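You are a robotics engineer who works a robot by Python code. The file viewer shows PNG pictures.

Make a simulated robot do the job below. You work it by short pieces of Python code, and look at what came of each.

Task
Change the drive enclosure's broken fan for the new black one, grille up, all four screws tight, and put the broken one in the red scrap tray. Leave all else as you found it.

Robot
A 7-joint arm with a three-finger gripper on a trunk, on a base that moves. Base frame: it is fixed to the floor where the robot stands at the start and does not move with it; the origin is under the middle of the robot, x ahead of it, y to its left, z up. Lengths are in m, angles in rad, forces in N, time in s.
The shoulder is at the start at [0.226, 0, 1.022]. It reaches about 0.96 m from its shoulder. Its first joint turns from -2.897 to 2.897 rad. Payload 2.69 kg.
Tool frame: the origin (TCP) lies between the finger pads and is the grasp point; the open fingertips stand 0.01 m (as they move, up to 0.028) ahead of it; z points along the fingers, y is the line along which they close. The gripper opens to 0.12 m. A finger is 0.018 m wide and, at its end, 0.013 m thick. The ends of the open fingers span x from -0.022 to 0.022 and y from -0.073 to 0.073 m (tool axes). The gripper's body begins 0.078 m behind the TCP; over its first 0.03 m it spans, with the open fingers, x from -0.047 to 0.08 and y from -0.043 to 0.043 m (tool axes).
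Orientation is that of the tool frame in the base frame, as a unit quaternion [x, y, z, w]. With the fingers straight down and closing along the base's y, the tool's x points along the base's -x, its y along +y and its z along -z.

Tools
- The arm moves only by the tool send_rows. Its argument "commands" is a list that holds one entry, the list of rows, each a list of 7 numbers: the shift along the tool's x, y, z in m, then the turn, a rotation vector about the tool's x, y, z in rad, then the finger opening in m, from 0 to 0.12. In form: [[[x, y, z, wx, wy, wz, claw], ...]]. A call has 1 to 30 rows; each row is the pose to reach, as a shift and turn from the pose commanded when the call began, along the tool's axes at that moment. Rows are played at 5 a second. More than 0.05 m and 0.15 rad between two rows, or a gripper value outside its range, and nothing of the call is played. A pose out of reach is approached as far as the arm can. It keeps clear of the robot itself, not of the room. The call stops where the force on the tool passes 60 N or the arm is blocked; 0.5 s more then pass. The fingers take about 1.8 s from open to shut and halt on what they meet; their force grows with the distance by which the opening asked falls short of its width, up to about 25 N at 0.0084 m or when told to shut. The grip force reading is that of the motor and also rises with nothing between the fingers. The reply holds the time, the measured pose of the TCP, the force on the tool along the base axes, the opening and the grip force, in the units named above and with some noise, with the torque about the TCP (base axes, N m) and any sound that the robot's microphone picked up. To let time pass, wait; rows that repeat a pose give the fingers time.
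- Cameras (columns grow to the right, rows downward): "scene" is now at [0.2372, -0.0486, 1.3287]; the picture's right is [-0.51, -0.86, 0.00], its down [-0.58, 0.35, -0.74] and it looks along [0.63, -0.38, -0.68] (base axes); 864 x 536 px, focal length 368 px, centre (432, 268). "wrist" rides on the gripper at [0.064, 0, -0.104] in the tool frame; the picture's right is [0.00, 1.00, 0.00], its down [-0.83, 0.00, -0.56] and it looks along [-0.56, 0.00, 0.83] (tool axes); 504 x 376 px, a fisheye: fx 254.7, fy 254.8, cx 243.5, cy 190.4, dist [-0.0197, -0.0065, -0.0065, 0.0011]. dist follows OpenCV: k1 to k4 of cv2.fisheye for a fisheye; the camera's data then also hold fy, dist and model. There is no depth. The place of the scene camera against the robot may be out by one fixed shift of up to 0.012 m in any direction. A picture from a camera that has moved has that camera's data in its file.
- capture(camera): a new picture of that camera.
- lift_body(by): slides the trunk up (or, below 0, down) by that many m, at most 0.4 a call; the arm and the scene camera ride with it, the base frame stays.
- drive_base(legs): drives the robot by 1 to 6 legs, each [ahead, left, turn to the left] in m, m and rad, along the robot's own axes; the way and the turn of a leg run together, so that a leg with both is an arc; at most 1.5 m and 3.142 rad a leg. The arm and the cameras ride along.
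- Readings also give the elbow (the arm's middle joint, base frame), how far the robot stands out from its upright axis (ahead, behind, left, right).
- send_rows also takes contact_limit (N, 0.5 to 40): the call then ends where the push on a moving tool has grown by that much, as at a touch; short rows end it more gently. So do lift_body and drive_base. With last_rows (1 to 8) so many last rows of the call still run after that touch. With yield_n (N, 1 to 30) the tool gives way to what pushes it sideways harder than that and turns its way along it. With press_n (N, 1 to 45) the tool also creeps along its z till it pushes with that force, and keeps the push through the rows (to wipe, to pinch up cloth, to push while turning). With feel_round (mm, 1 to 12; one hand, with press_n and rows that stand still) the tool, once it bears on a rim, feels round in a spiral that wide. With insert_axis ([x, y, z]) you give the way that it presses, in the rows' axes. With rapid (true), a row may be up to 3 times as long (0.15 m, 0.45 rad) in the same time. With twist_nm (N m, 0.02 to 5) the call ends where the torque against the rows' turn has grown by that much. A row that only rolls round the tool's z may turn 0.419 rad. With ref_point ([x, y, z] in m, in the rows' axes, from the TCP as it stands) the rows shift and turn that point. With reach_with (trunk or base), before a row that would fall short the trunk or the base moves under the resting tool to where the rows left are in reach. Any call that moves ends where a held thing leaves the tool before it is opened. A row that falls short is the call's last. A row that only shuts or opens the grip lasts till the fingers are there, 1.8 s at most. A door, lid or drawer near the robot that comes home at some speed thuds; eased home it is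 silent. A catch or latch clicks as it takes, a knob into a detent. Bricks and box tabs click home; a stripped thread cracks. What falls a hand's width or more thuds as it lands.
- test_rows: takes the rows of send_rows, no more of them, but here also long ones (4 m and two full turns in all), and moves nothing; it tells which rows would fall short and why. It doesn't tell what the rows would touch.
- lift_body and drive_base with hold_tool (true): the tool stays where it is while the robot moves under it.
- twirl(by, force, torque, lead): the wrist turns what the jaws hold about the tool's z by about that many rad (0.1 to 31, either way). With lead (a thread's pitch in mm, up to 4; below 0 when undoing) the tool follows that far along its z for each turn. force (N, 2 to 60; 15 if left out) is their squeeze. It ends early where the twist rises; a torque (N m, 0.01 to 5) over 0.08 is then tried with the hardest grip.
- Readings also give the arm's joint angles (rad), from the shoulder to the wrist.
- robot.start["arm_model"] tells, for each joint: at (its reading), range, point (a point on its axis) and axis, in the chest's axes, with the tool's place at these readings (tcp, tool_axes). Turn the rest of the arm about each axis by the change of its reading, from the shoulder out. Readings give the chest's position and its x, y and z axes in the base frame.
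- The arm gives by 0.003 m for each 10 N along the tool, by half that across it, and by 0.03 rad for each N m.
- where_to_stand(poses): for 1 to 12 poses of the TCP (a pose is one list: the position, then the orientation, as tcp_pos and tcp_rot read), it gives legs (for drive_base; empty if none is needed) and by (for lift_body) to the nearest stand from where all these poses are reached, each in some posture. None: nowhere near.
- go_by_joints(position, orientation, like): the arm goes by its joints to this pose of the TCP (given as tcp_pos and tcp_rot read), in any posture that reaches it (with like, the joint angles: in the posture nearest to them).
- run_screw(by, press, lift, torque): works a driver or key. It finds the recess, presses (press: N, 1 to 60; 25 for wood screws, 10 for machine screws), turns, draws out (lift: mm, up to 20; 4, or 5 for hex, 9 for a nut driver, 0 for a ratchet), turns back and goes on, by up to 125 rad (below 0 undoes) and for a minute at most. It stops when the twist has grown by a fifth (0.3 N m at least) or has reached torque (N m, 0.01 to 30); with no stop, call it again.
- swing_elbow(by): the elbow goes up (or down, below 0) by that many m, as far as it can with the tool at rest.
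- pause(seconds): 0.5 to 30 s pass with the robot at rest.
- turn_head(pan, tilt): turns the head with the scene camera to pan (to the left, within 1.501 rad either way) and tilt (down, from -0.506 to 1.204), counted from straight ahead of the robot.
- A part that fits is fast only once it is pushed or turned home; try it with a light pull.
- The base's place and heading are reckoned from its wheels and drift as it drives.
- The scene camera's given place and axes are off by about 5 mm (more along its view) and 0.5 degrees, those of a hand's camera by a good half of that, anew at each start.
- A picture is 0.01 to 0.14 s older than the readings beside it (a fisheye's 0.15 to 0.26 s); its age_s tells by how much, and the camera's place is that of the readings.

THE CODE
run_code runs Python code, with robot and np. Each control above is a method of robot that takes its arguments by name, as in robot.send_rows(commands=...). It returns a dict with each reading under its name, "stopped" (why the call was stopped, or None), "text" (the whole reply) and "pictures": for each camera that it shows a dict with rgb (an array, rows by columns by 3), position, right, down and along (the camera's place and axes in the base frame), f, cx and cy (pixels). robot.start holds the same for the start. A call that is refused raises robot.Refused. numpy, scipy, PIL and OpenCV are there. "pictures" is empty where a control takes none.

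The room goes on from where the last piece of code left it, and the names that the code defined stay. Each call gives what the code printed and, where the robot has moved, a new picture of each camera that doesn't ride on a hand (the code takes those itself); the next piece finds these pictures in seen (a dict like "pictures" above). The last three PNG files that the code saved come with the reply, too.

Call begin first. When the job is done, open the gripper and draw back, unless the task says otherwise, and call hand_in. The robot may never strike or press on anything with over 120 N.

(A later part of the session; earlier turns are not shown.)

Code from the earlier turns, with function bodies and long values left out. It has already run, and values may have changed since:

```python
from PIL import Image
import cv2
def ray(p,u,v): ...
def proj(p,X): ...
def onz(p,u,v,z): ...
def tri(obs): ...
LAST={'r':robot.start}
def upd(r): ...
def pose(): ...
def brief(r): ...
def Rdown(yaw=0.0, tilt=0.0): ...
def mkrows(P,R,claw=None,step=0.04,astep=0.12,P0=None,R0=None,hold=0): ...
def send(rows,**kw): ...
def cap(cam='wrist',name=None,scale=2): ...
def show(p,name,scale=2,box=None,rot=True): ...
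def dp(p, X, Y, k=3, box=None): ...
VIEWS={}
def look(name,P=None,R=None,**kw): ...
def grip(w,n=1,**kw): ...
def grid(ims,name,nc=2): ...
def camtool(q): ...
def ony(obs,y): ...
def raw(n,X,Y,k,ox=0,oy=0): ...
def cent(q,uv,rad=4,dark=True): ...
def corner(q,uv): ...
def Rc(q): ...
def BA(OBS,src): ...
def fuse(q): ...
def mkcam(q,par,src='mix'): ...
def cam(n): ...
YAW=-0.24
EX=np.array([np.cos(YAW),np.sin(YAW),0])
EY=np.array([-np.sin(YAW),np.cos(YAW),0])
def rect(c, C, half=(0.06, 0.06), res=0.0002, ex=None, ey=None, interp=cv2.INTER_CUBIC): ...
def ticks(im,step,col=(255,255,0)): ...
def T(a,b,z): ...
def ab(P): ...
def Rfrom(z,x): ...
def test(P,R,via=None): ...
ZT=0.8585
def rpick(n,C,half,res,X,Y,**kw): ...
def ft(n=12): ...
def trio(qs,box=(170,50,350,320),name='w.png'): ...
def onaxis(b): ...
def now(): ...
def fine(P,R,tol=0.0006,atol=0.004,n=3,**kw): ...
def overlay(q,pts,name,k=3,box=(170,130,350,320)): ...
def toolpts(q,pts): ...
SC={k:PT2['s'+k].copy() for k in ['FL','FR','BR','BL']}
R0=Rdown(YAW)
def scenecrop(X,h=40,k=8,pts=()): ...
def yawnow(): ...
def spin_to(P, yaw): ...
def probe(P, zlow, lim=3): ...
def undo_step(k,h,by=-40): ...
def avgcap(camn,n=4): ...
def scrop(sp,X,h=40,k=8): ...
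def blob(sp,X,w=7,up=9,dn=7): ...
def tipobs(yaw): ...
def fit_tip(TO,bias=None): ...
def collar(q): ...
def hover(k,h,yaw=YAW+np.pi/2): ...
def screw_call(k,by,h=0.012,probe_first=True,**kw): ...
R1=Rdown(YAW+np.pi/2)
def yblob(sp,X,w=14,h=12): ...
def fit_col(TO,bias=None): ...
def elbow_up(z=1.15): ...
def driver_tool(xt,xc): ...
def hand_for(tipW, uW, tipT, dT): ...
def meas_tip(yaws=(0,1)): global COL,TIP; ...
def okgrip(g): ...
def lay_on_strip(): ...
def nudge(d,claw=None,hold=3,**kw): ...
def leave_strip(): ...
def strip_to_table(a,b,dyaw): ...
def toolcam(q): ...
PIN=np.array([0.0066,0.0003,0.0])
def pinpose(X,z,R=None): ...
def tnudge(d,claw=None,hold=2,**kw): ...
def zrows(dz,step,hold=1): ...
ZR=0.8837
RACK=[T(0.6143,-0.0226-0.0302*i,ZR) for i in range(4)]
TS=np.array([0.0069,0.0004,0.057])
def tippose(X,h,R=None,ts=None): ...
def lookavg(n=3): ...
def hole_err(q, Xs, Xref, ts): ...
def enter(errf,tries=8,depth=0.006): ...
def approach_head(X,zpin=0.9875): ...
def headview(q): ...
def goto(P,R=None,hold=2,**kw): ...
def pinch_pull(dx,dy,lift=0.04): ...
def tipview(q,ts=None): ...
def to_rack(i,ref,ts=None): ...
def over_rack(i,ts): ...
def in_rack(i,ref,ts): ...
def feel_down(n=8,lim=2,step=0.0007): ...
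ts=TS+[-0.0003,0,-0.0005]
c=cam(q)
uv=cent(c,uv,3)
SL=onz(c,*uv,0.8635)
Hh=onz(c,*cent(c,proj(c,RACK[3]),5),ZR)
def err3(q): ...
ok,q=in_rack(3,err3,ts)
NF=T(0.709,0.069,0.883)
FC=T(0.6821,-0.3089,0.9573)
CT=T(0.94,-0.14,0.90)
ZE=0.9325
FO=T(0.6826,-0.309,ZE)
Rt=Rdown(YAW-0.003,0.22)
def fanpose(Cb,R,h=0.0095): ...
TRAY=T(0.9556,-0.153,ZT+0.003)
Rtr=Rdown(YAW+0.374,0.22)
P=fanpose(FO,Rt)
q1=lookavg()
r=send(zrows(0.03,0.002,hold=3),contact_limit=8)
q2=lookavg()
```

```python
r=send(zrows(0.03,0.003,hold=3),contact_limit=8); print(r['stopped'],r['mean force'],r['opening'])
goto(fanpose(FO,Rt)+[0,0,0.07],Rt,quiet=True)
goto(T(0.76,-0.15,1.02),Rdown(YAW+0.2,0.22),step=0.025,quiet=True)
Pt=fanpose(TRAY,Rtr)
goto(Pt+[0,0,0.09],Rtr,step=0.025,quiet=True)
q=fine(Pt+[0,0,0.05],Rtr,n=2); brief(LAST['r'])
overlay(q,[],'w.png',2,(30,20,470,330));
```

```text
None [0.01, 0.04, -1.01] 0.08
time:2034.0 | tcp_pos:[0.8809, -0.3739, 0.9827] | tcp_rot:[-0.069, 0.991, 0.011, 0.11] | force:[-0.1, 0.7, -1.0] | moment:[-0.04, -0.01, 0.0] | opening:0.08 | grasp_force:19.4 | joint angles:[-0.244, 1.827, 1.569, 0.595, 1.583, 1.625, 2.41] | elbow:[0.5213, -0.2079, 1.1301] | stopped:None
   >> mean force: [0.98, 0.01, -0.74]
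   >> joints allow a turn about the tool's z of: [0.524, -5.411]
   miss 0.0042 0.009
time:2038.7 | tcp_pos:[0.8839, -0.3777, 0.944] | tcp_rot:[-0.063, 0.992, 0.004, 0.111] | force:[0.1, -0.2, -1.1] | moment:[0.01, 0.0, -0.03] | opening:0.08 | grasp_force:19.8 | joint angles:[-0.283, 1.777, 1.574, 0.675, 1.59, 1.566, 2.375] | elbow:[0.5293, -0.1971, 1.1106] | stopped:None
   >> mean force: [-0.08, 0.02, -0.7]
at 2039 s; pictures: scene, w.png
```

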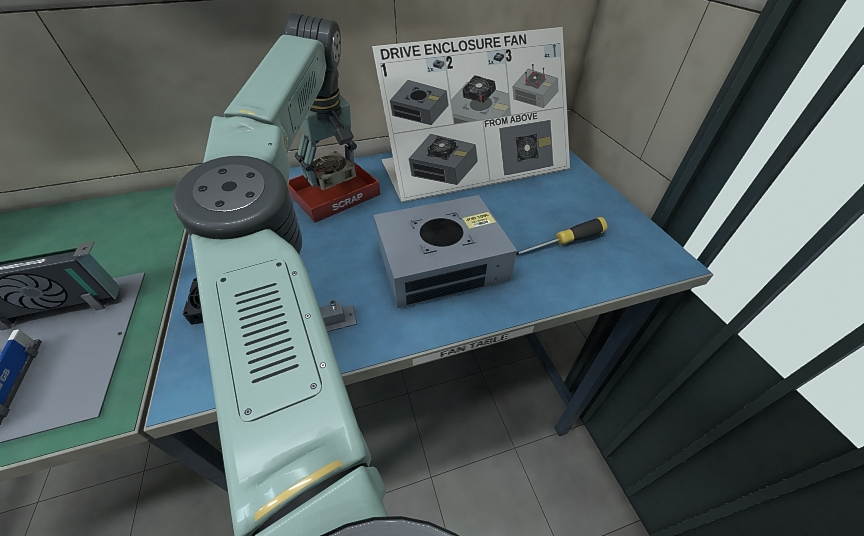

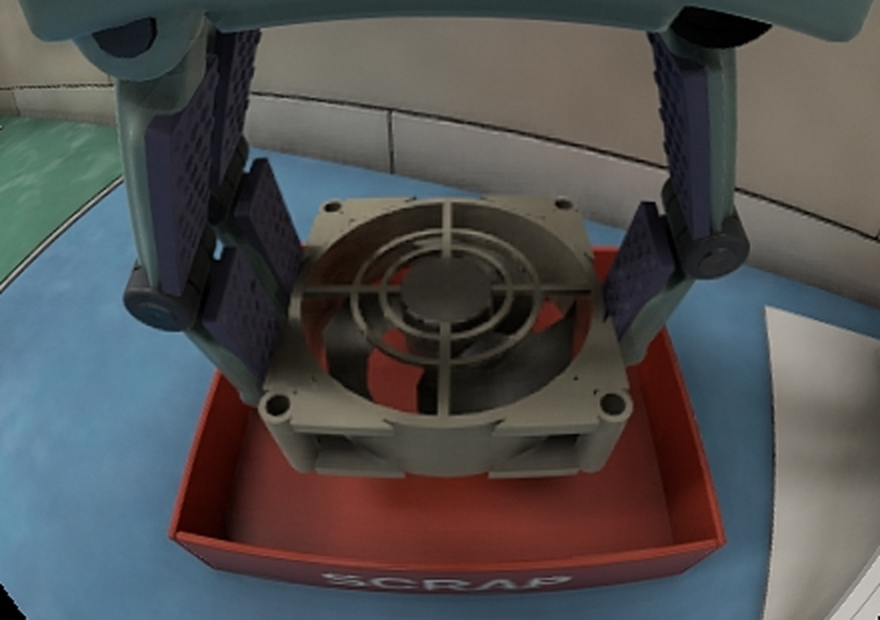

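```python
r=send(zrows(-0.042,0.003),contact_limit=3); print(r['stopped'],ab(pose()[0]))
if not r['stopped']: r=send(zrows(-0.016,0.001),contact_limit=2.5); print(r['stopped'],ab(pose()[0]))
feel_down(6,0.0)
grip(0.094,2); send(zrows(0.07,0.008),contact_limit=5); q1=lookavg()
goto(T(0.78,-0.15,1.03),Rdown(YAW,0.1),claw=0.12,quiet=True)
goto(FO+[0,0,0.08],R0,quiet=True); fine(FO+[0,0,0.05],R0,n=1); VIEWS['seat']=lookavg()
grid([overlay(q1,[],None,2,(50,20,450,370)),ticks(rect(cam('seat'),FO,(0.05,0.05),0.000125),80)],'w.png')
```

```text
None [ 0.9488 -0.1564  0.9016]
stopped in row 10: the force on the tool changed by as much as was asked; the commanded pose now lies on the row's line, as far along as the tool got [ 0.9482 -0.1545  0.8951]
felt [ 0.9471 -0.1551  0.8947] [-0.15, -0.1, 0.03]
at 2060 s; pictures: scene, w.png
```

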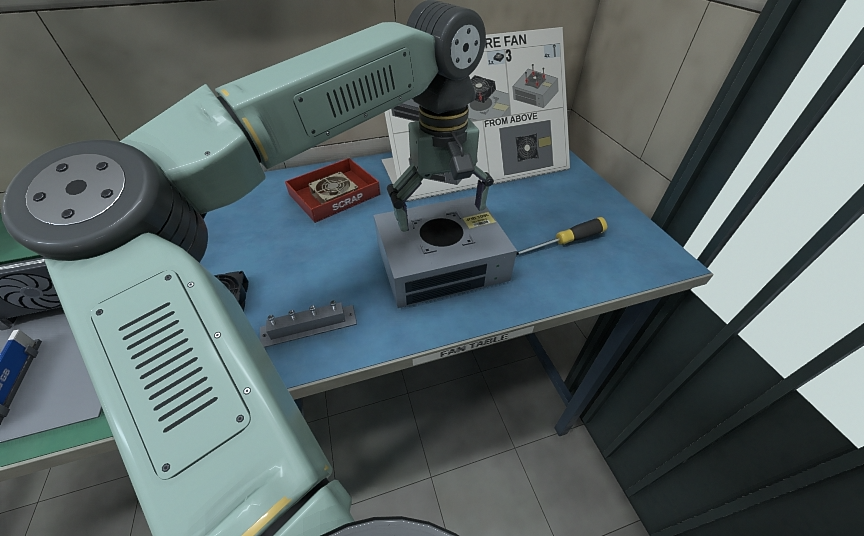

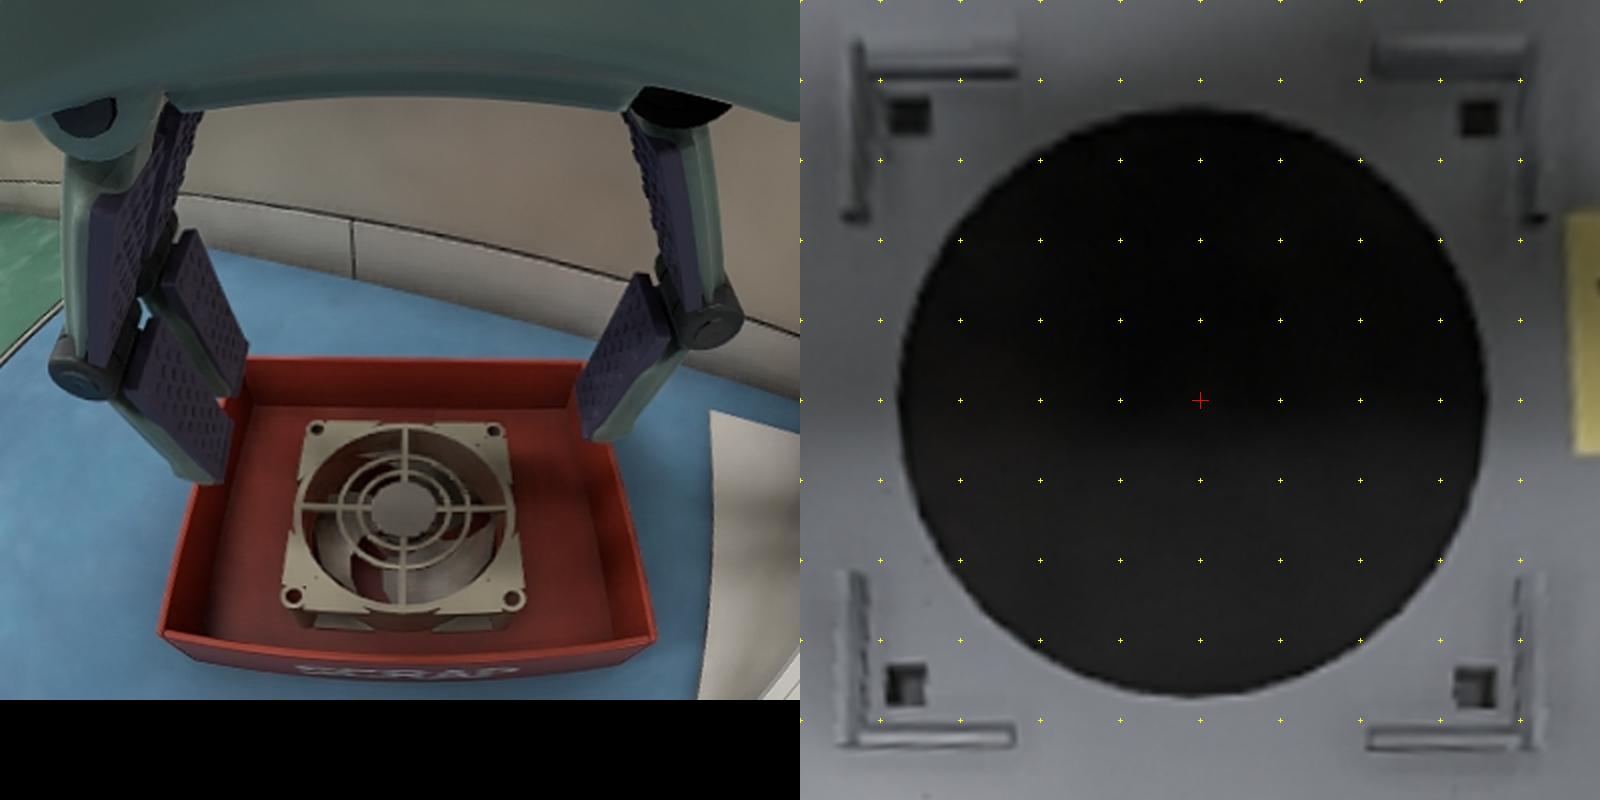

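```python
SEAT=T(0.6823,-0.3082,ZE); YS=YAW-0.005
Rn=Rdown(YAW-0.086); FN=T(0.7106,0.0676,ZT)
def fanpose0(Cb,R,h=0.008): return Cb+[0,0,h]-R.apply([0,0.0004,0.023])
P=fanpose0(FN,Rn)
goto(FO+[0,0,0.10],R0,quiet=True)
goto(T(0.71,0.0676,1.02),Rn,claw=0.102,quiet=True)
goto(P+[0,0,0.05],Rn,step=0.02,quiet=True); fine(P+[0,0,0.03],Rn,n=2)
r=send(zrows(-0.03,0.003),contact_limit=4); print(r['stopped'])
fine(P,Rn,n=2,contact_limit=4)
grip(0.086); r=grip(0.073,3); print(r['opening'],r['grasp_force'],r['mean force']); q1=lookavg(); print(ab(fuse(q1)[0]))
r=send(zrows(0.04,0.003,hold=3),contact_limit=10); print(r['stopped'],r['opening'],r['mean force']); q2=lookavg(5)
ZFT=0.023+0.008-0.025
def fanview(q,z=None):
    c=toolcam(q); im=rect(c,np.array([0,0,ZFT if z is None else z]),(0.05,0.05),0.000125,ex=np.array([-1.,0,0]),ey=np.array([0,1.,0]))
    a=np.asarray(im).astype(float); a=255*(a/255)**0.55
    return ticks(Image.fromarray(a.astype(np.uint8)),80)
grid([fanview(q1),fanview(q2)],'w.png')
```

```text
None
0.0802 19.6 [-0.12, 0.13, 0.13]
[0.7102 0.068  0.889 ]
None 0.0802 [0.06, 0.1, -0.64]
at 2080 s; pictures: scene, w.png
```

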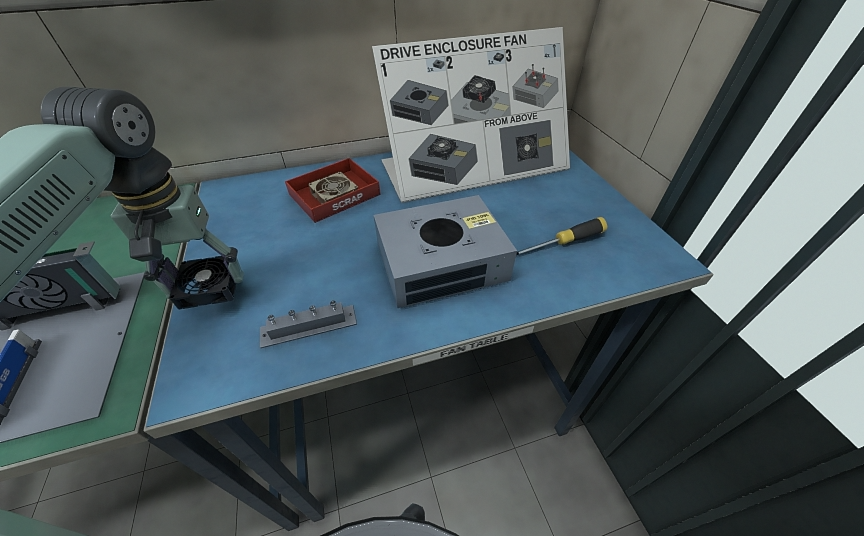

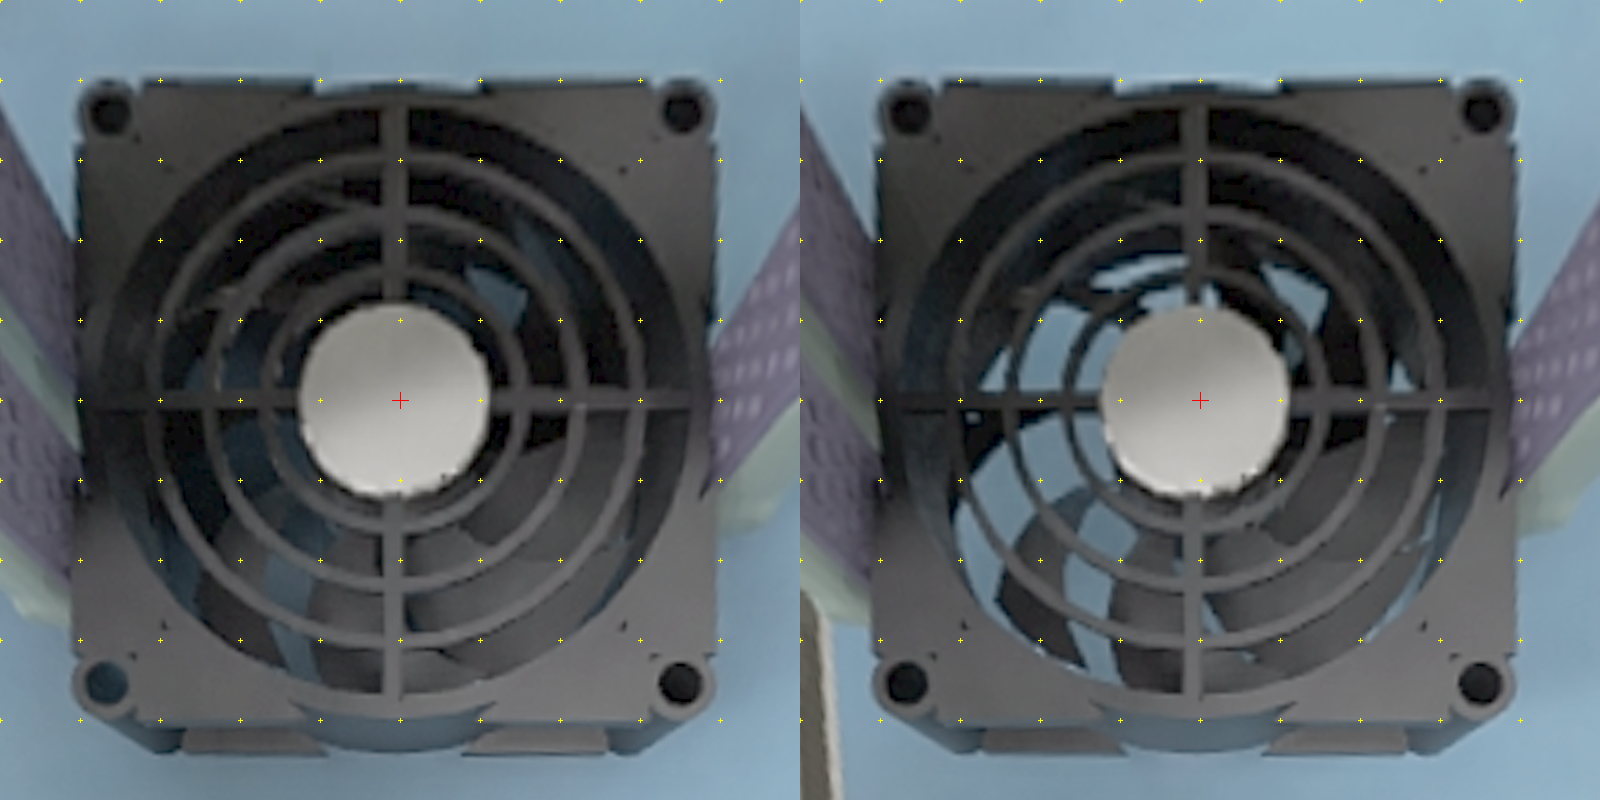

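```python
Rs=Rdown(YS); FT=np.array([-0.0001,0.00075,0.0305])
PS=SEAT-Rs.apply(FT)
goto(T(0.71,0.06,1.02),Rn,step=0.02,quiet=True)
goto(PS+[0,0,0.055],Rs,step=0.025,quiet=True)
goto(PS+[0,0,0.018],Rs,step=0.01,quiet=True)
fine(PS+[0,0,0.012],Rs,n=3,tol=0.0005,atol=0.003); q=lookavg(5); p,rr=fuse(q); print(ab(p-PS)*1000,(rr.inv()*Rs).as_rotvec())
def seatview(q):
    im=rect(cam(q),SEAT-0.036*EX,(0.016,0.052),0.00007); return ticks(im,143)
grid([seatview(VIEWS['seat']),seatview(q)],'w.png',1)
```

```text
[ 1.6259 -0.5043 11.8227] [ 0.0036 -0.0022  0.0028]
at 2091 s; pictures: scene, w.png
```

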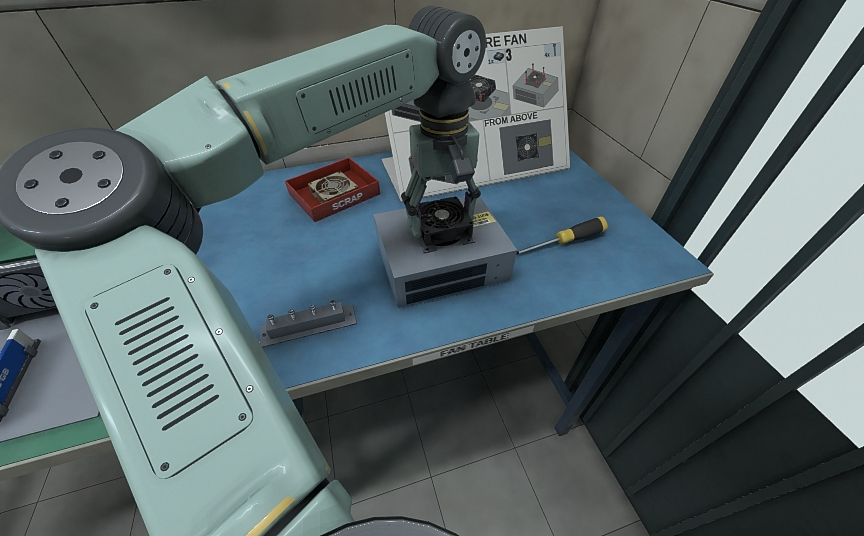

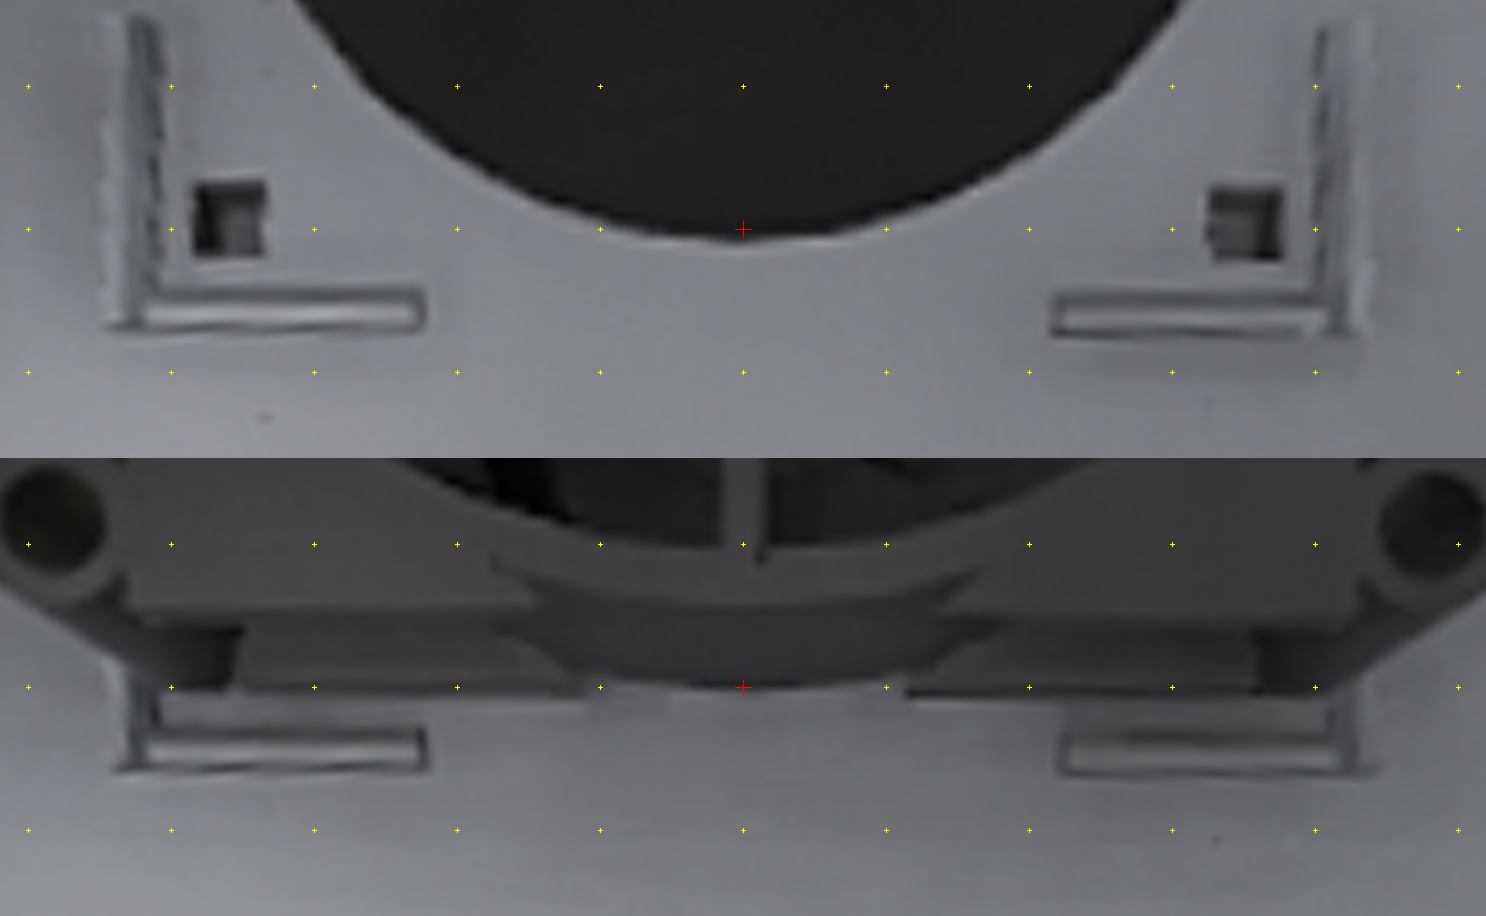

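```python
r=send(zrows(-0.015,0.0007),contact_limit=3); print(r['stopped'])
r=feel_down(8,3.0)
q=lookavg(5); p,rr=fuse(q); print(ab(p-PS)*1000,LAST['r']['mean force'],LAST['r']['moment'])
grid([seatview(q)],'w.png',1)
```

```text
stopped in row 21: the force on the tool changed by as much as was asked; the commanded pose now lies on the row's line, as far along as the tool got
felt [ 0.682  -0.3097  0.9646] [-0.02, 0.54, 4.65]
[ 0.0189 -0.7883  1.6097] [0.63, -0.01, 4.71] [-0.16, -0.06, 0.01]
at 2103 s; pictures: scene, w.png
```

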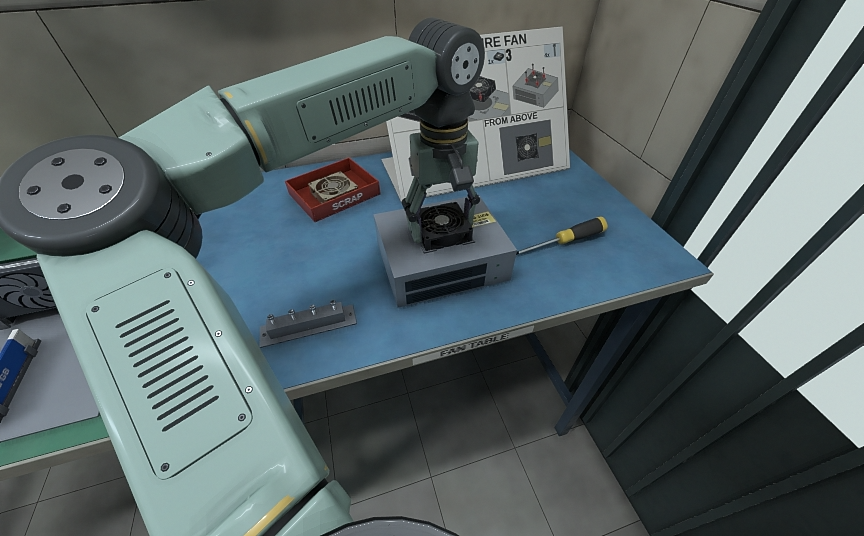

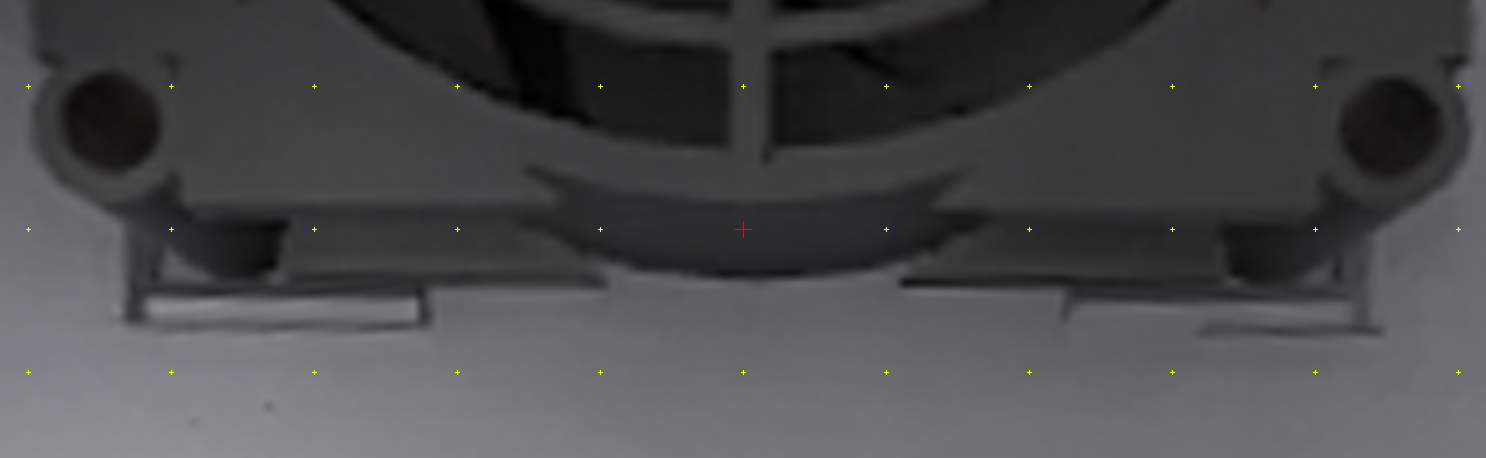

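```python
nudge([0,0,0.0008],hold=1)
grip(0.10,2); send(zrows(0.03,0.005),contact_limit=4); grip(0.12)
def gam(im,g=0.55):
    a=np.asarray(im).astype(float); return Image.fromarray((255*(a/255)**g).astype(np.uint8))
for n,yaw,off in [('m1',0,-0.02*EX),('m2',np.pi/2,-0.02*EY),('m3',np.pi*0.95,0.01*EX),('m4',-np.pi/2+0.55,0.02*EY)]:
    if n=='m4': goto(FC+[0,0,0.06],R1,quiet=True); goto(FC+[0,0,0.06],R0,quiet=True)
    look(n,FC+off+[0,0,0.055],Rdown(YAW+yaw)); VIEWS[n]['rgb']=avgcap('wrist',4)['rgb']
FC3=T(0.6823,-0.3082,0.958)
grid([ticks(gam(rect(cam(n),FC3,(0.055,0.055),0.00014)),71) for n in ['m1','m2','m3','m4']],'w.png')
```

```text
at 2124 s; pictures: scene, w.png
```

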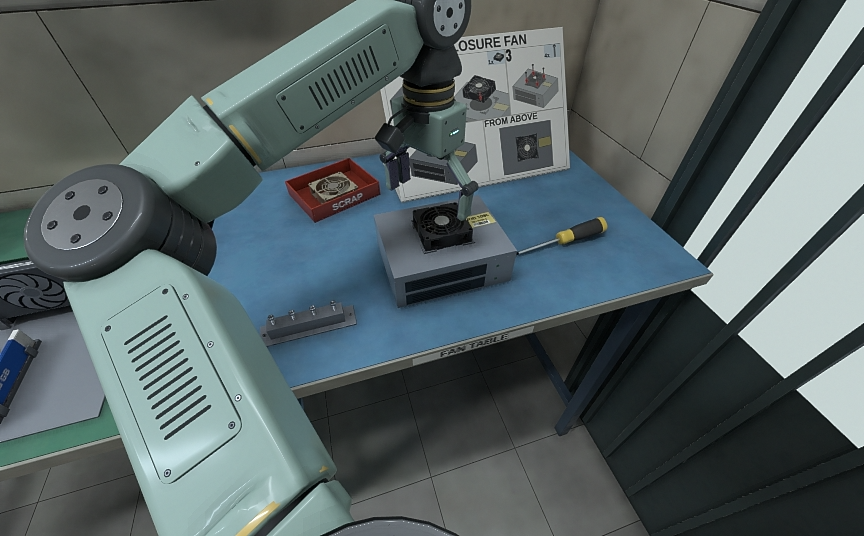

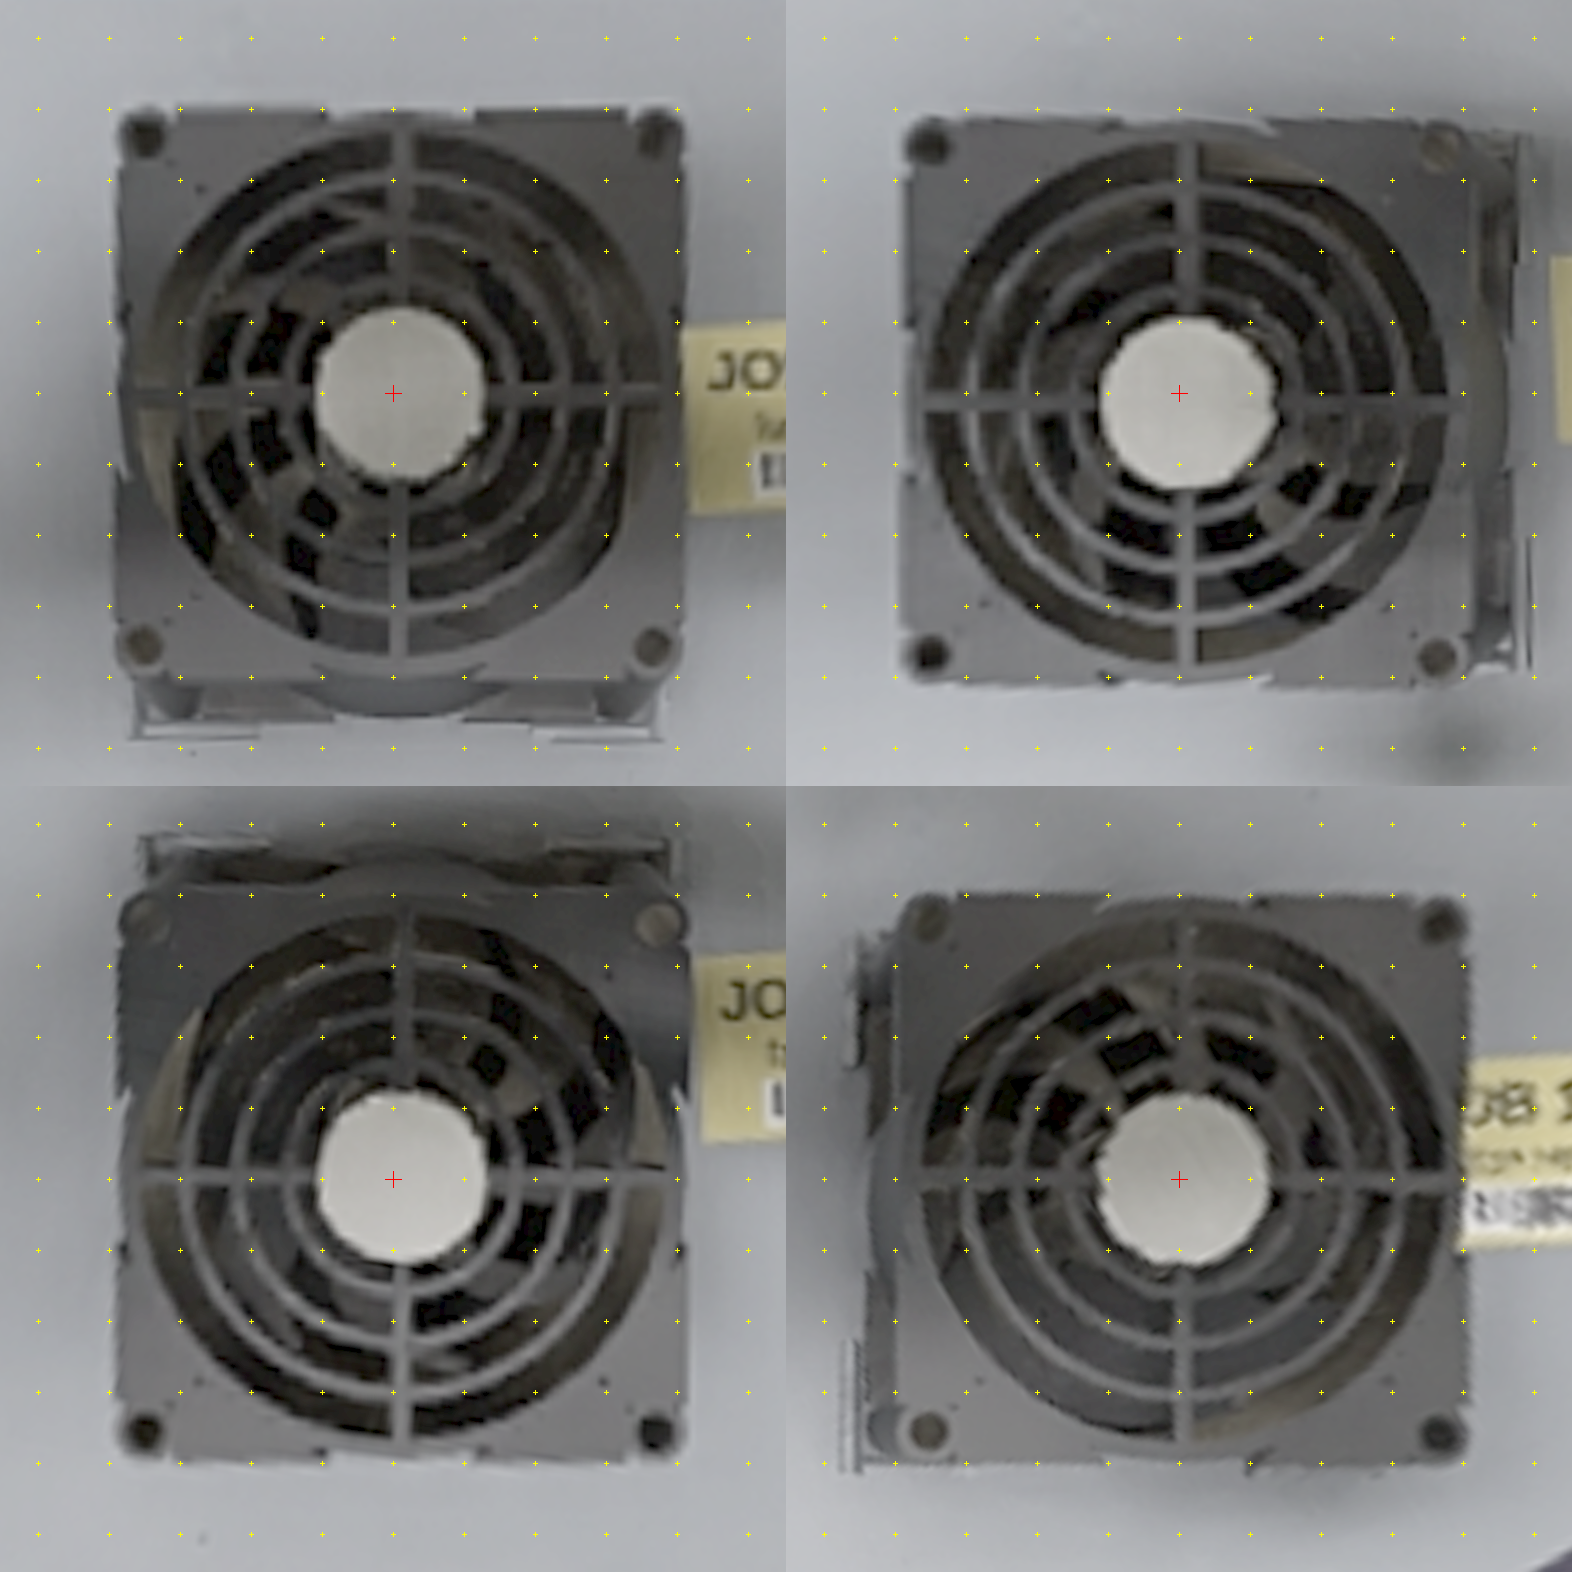

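```python
REFC=cam('m1'); _im=rect(REFC,FC3,(0.055,0.055),0.00014)
NH={k:_im.tow(*uv) for k,uv in dict(BL=(146,137),BR=(657,138),FL=(143,647),FR=(652,648)).items()}
for k in NH: print(k,ab(NH[k]),ab(SC[k]))
import itertools
def fingermask():
    c=toolcam(VIEWS['m1']); m=np.zeros((376,504),np.uint8)
    boxes=[((-.025,.025),(.003,.022),(-.02,.030)),((-.027,.027),(.003,.03),(-.035,-.012)),((-.027,.027),(.003,.045),(-.08,-.03)),
           ((-.012,.012),(-.022,-.003),(-.02,.030)),((-.014,.014),(-.03,-.003),(-.035,-.012)),((-.014,.014),(-.045,-.003),(-.08,-.03)),((.001,.014),(-.006,.006),(.018,.06))]
    for b in boxes:
        pts=np.array(list(itertools.product(*[np.linspace(*x,4) for x in b]))); uv=proj(c,pts)
        cv2.fillConvexPoly(m,cv2.convexHull(uv.round().astype(np.int32)),255)
    m[290:]=255; m[:3]=255; m[:,:12]=255; m[:,-12:]=255
    return m
FM=fingermask()
RES=0.0002
def rgray(c):
    a=np.asarray(rect(c,FC3,(0.048,0.048),RES)).astype(np.float32).mean(2); return np.sqrt(a)
def hp(a): return cv2.GaussianBlur(a,(0,0),2)-cv2.GaussianBlur(a,(0,0),10)
REFG=hp(rgray(REFC)); n=REFG.shape[0]; vv,uu=np.mgrid[:n,:n]; cc=(NH['FL']+NH['BR'])/2
aa=-(vv-n/2)*RES-(cc-FC3)@EX; bb=-(uu-n/2)*RES-(cc-FC3)@EY; rr_=np.hypot(aa,bb)
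REFM=(np.maximum(abs(aa),abs(bb))<0.0425)&((rr_>0.0385)|(rr_<0.0155))&(aa>-0.038)
def fanshift(q):
    c=cam(q); g=hp(rgray(c)); cm=dict(c); cm['rgb']=np.repeat((255-FM)[...,None],3,2)
    m=np.asarray(rect(cm,FC3,(0.048,0.048),RES,interp=cv2.INTER_NEAREST))[...,0]>128
    m=cv2.erode(m.astype(np.uint8),np.ones((31,31)))>0
    k=14; W=(REFM&m)[k:-k,k:-k].astype(np.float32)
    S=cv2.matchTemplate(g,REFG[k:-k,k:-k],cv2.TM_CCORR_NORMED,mask=W)
    iy,ix=np.unravel_index(np.argmax(S),S.shape)
    def sub(a,b,c_): return 0.5*(a-c_)/(a-2*b+c_)
    dx=ix-k+(sub(*S[iy,ix-1:ix+2]) if 0<ix<2*k else 0); dy=iy-k+(sub(*S[iy-1:iy+2,ix]) if 0<iy<2*k else 0)
    return -dy*RES*EX-dx*RES*EY,S.max(),W.sum()
for nme in ['m2','m3','m4']: s_,sc_,w_=fanshift(VIEWS[nme]); print(nme,ab(s_)*1000,sc_,w_)
def approach_rack(i):
    p=pose()[0]
    if p[2]<1.02: goto([p[0],p[1],1.025],R0,step=0.02,quiet=True)
    goto(pinpose(RACK[i],1.02),R0,claw=0.016,quiet=True)
    goto(pinpose(RACK[i],0.937),R0,step=0.015,quiet=True)
    fine(pinpose(RACK[i],0.932),R0,n=2)
    r=send(zrows(-0.0095,0.001),contact_limit=2.5)
    q=lookavg(); p,rr=fuse(q); print('at',ab(p+rr.apply(PIN)),r['stopped'])
    return q
goto(FC+[0,0,0.07],R0,quiet=True)
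q=approach_rack(3); grid([headview(q)],'w.png',1)
```

```text
BL [ 0.7181 -0.2736  0.958 ] [ 0.7178 -0.2736  0.9611]
BR [ 0.718  -0.3452  0.958 ] [ 0.7176 -0.345   0.9613]
FL [ 0.6467 -0.2732  0.958 ] [ 0.6467 -0.273   0.961 ]
FR [ 0.6466 -0.3445  0.958 ] [ 0.6465 -0.3442  0.9607]
m2 [-1.2712  1.24    0.    ] 0.5042639 19319.0
m3 [-0.6148 -0.3133 -0.    ] 0.4294699 29842.0
m4 [ 0.2871 -1.4048  0.    ] 0.48678845 12649.0
at [ 0.6153 -0.1123  0.9236] None
at 2136 s; pictures: scene, w.png
```

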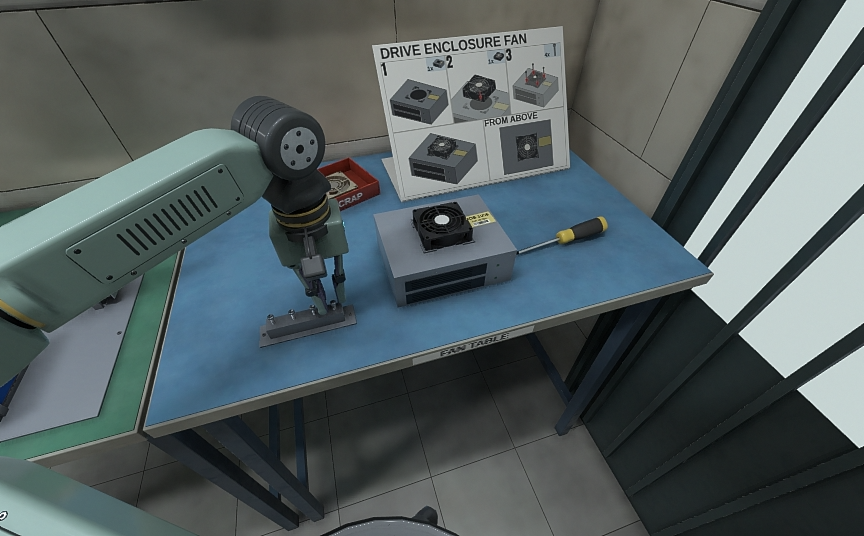

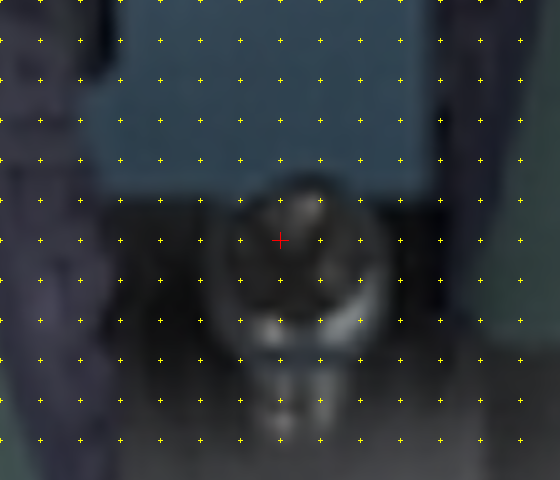

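```python
def over_fan(k,ts):
    p=pose()[0]; goto([p[0],p[1],1.04],R0,step=0.02,quiet=True)
    goto(tippose(NH[k],0.03,ts=ts),R0,step=0.025,quiet=True)
    fine(tippose(NH[k],0.019,ts=ts),R0,n=2)
    return lookavg(5)
def holeview(q,k):
    return ticks(gam(rect(cam(q),NH[k],(0.016,0.012),0.00005)),40)
tnudge([0.0003,-0.0015,0.0008])
qa,q=pinch_pull(0,0,0.032)
qh=over_fan('BR',TS); print(fanshift(qh))
grid([headview(qh).crop((40,0,520,480)),tipview(qh),holeview(qh,'BR')],'w.png',3)
```

```text
pinch 0.0094 18.4 [-0.11, 0.01, -0.17]
lifted 0.030899999999999928 0.0087
(array([-0.0004, -0.0004, -0.    ]), np.float32(0.79795104), np.float32(62166.0))
at 2152 s; pictures: scene, w.png
```

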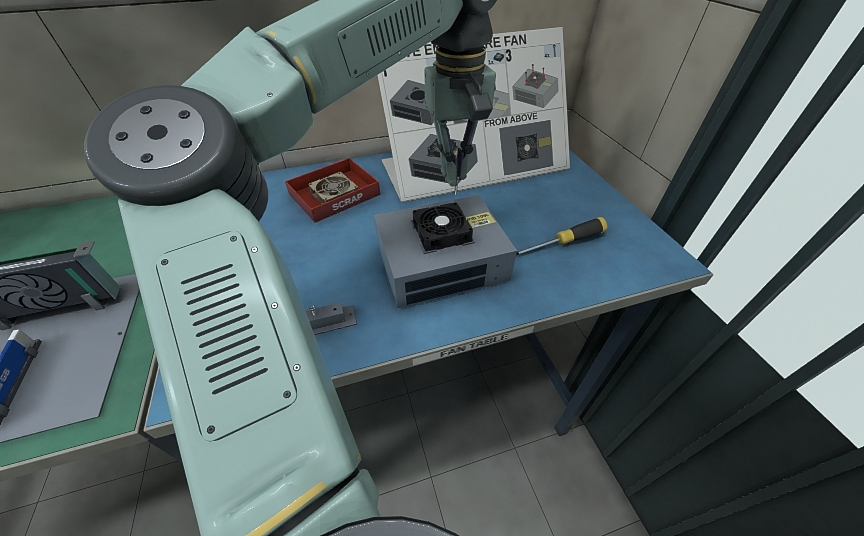

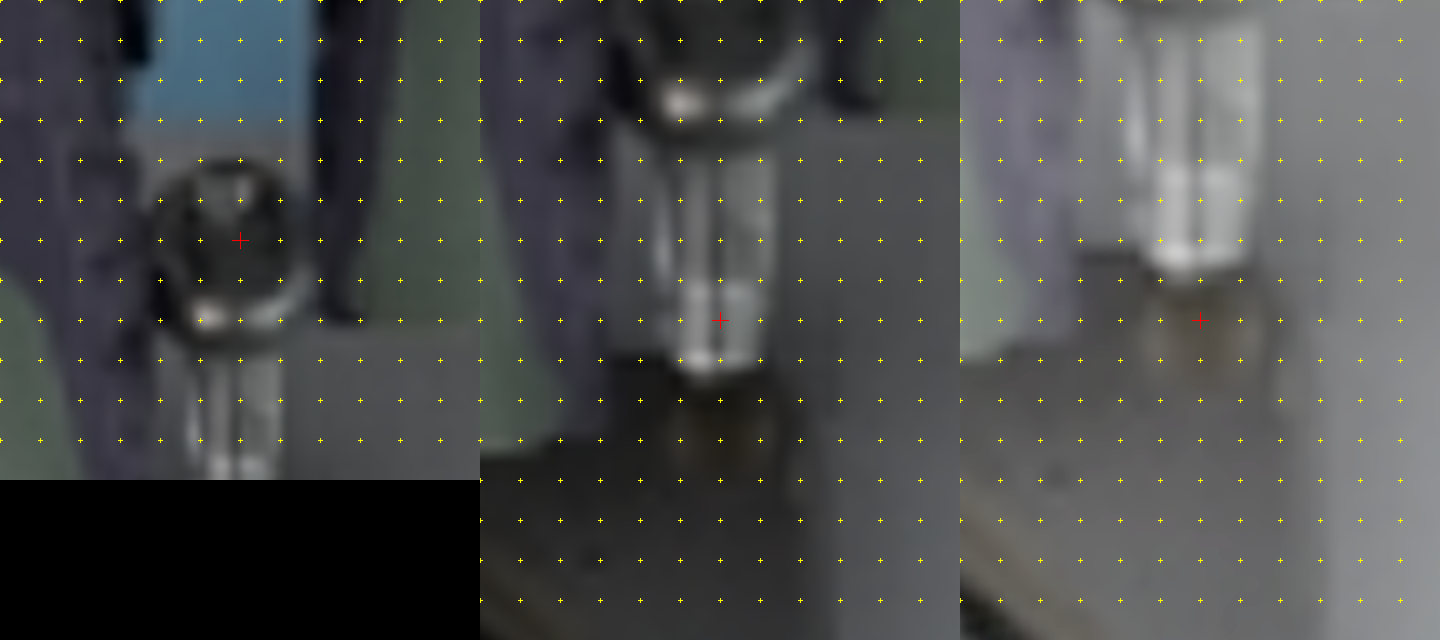

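```python
def in_fan(k,ts):
    def errf(q):
        s_,sc_,w_=fanshift(q); p,rr=fuse(q); e=NH[k]+s_-(p+rr.apply(ts)); h=-e[2]; e[2]=0
        if sc_<0.55: print('   weak match',sc_)
        return e,h
    send(zrows(-0.0155,0.002),contact_limit=2.5)
    ok,q=enter(errf,tries=12); print('entered',ok)
    if not ok: return False,q
    for i in range(4):
        r=send(zrows(0.9845-pose()[0][2],0.001),contact_limit=3)
        print('  z',pose()[0][2],r['stopped'] is not None,r['force'])
        if pose()[0][2]<0.991: break
    feel_down(6,2.0)
    q=lookavg(); print('final',ab(fuse(q)[0]),errf(q))
    return True,q
ts=TS+[0.0005,0.0004,0]
ok,q=in_fan('BR',ts)
grid([headview(q),gam(overlay(q,[],None,4,(170,70,330,190)))],'w.png')
```

```text
err [ 0.7366 -0.3669] h 3.9
  ->   [ 0.7353 -0.3877] h 3.9
  err [ 0.7325 -0.3888] h 3.9
  ->   [-0.2391 -0.137 ] h 3.8
entered True
  z 0.9869 True [-0.4, -0.3, -0.3]
felt [ 0.7254 -0.3452  0.9868] [0.73, -0.12, 2.56]
final [ 0.7253 -0.3451  0.987 ] (array([-0.0001, -0.0004,  0.    ]), np.float64(-0.028015275485050783))
at 2172 s; pictures: scene, w.png
```

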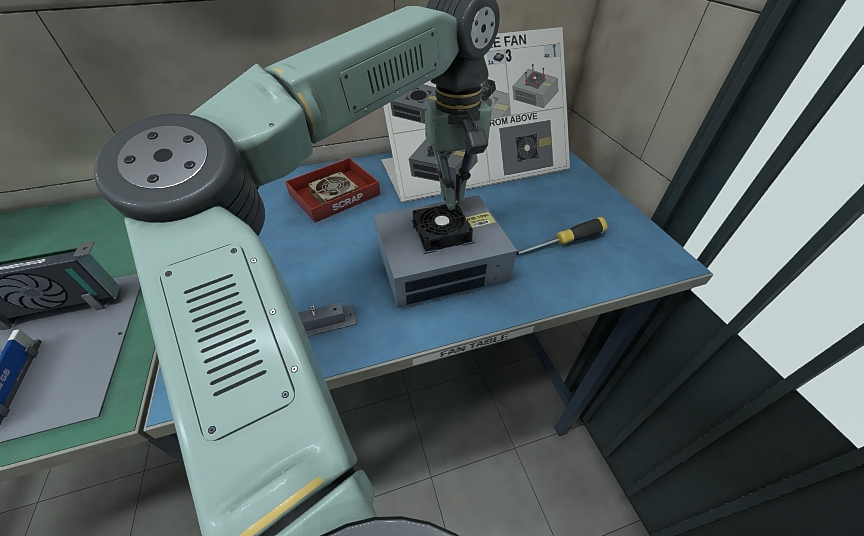

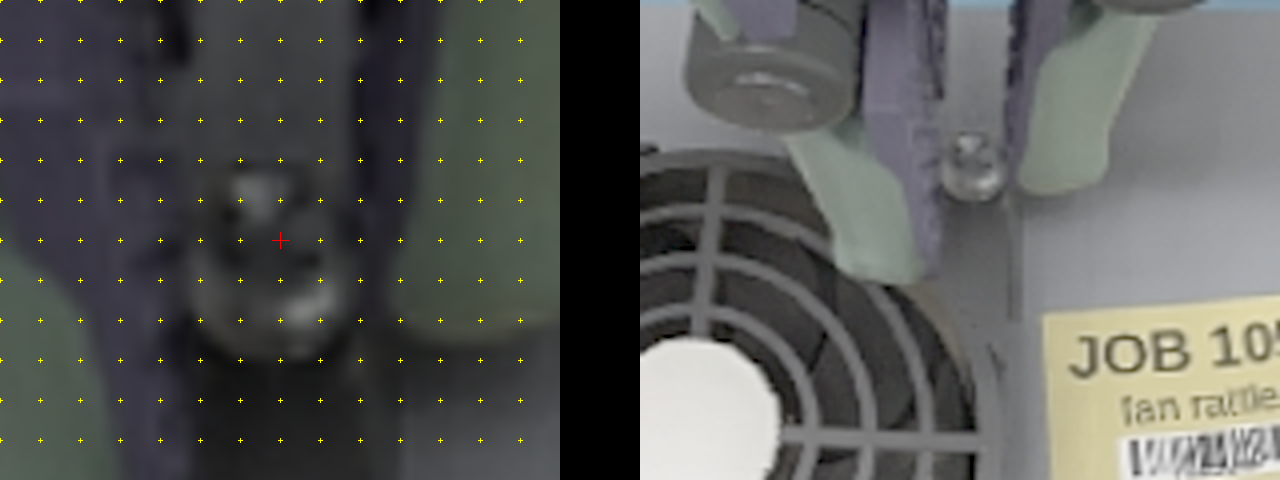

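```python
def release():
    nudge([0,0,0.0008],hold=1); grip(0.016,2); send(zrows(0.015,0.003),contact_limit=4); return lookavg()
q1=release()
q=approach_rack(2); grid([gam(overlay(q1,[],None,4,(170,70,330,190))),headview(q)],'w.png')
```

```text
at [ 0.615  -0.0836  0.9231] None
at 2185 s; pictures: scene, w.png
```

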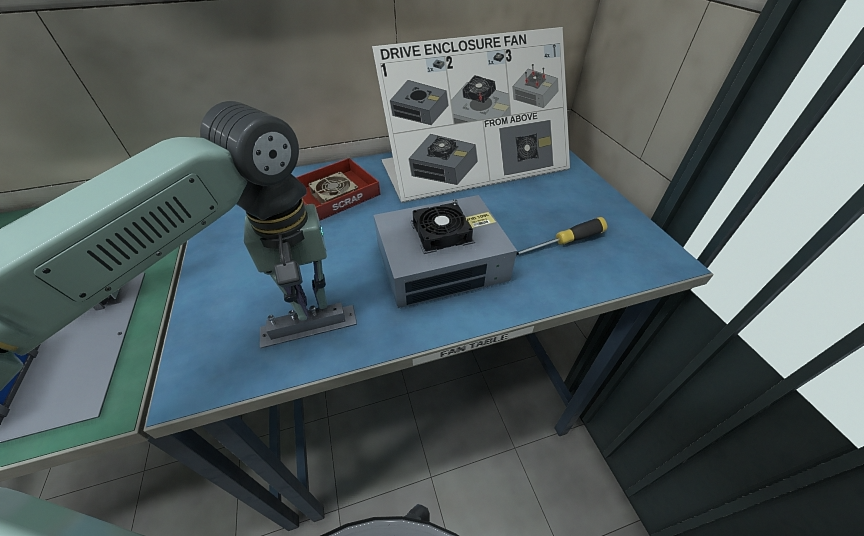

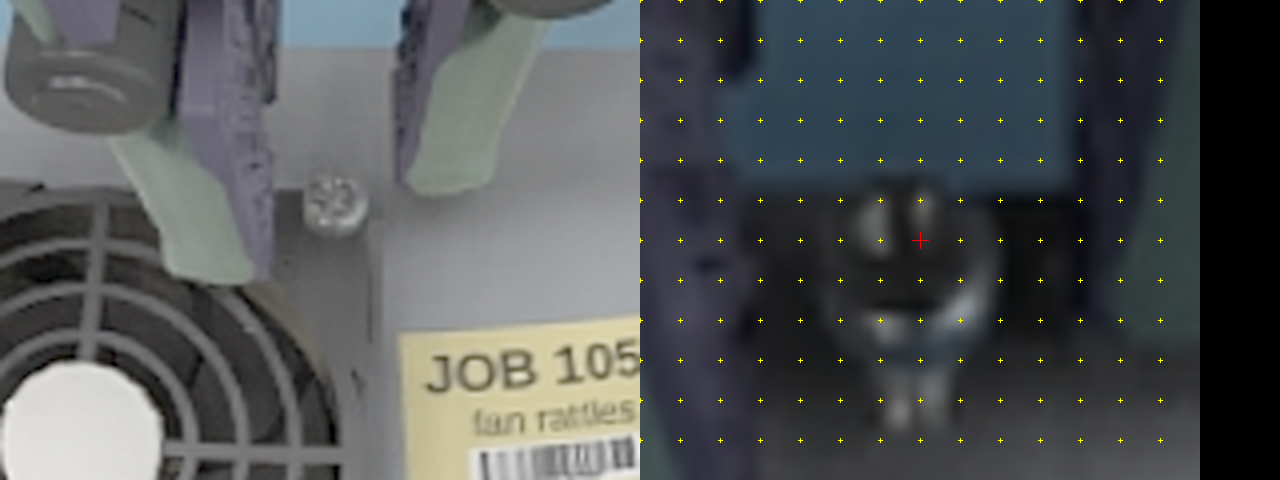

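```python
tnudge([0.0002,0,0.0005])
qa,q=pinch_pull(0,0,0.032)
qh=over_fan('FL',TS); s_,sc_,w_=fanshift(qh); print(ab(s_)*1000,sc_,w_)
grid([headview(qh).crop((40,0,520,480)),tipview(qh),holeview(qh,'FL')],'w.png',3)
```

```text
pinch 0.0086 14.9 [-0.35, -0.23, 0.12]
lifted 0.031399999999999983 0.0086
[ 0.3859 -0.0767  0.    ] 0.84231097 19387.0
at 2201 s; pictures: scene, w.png
```

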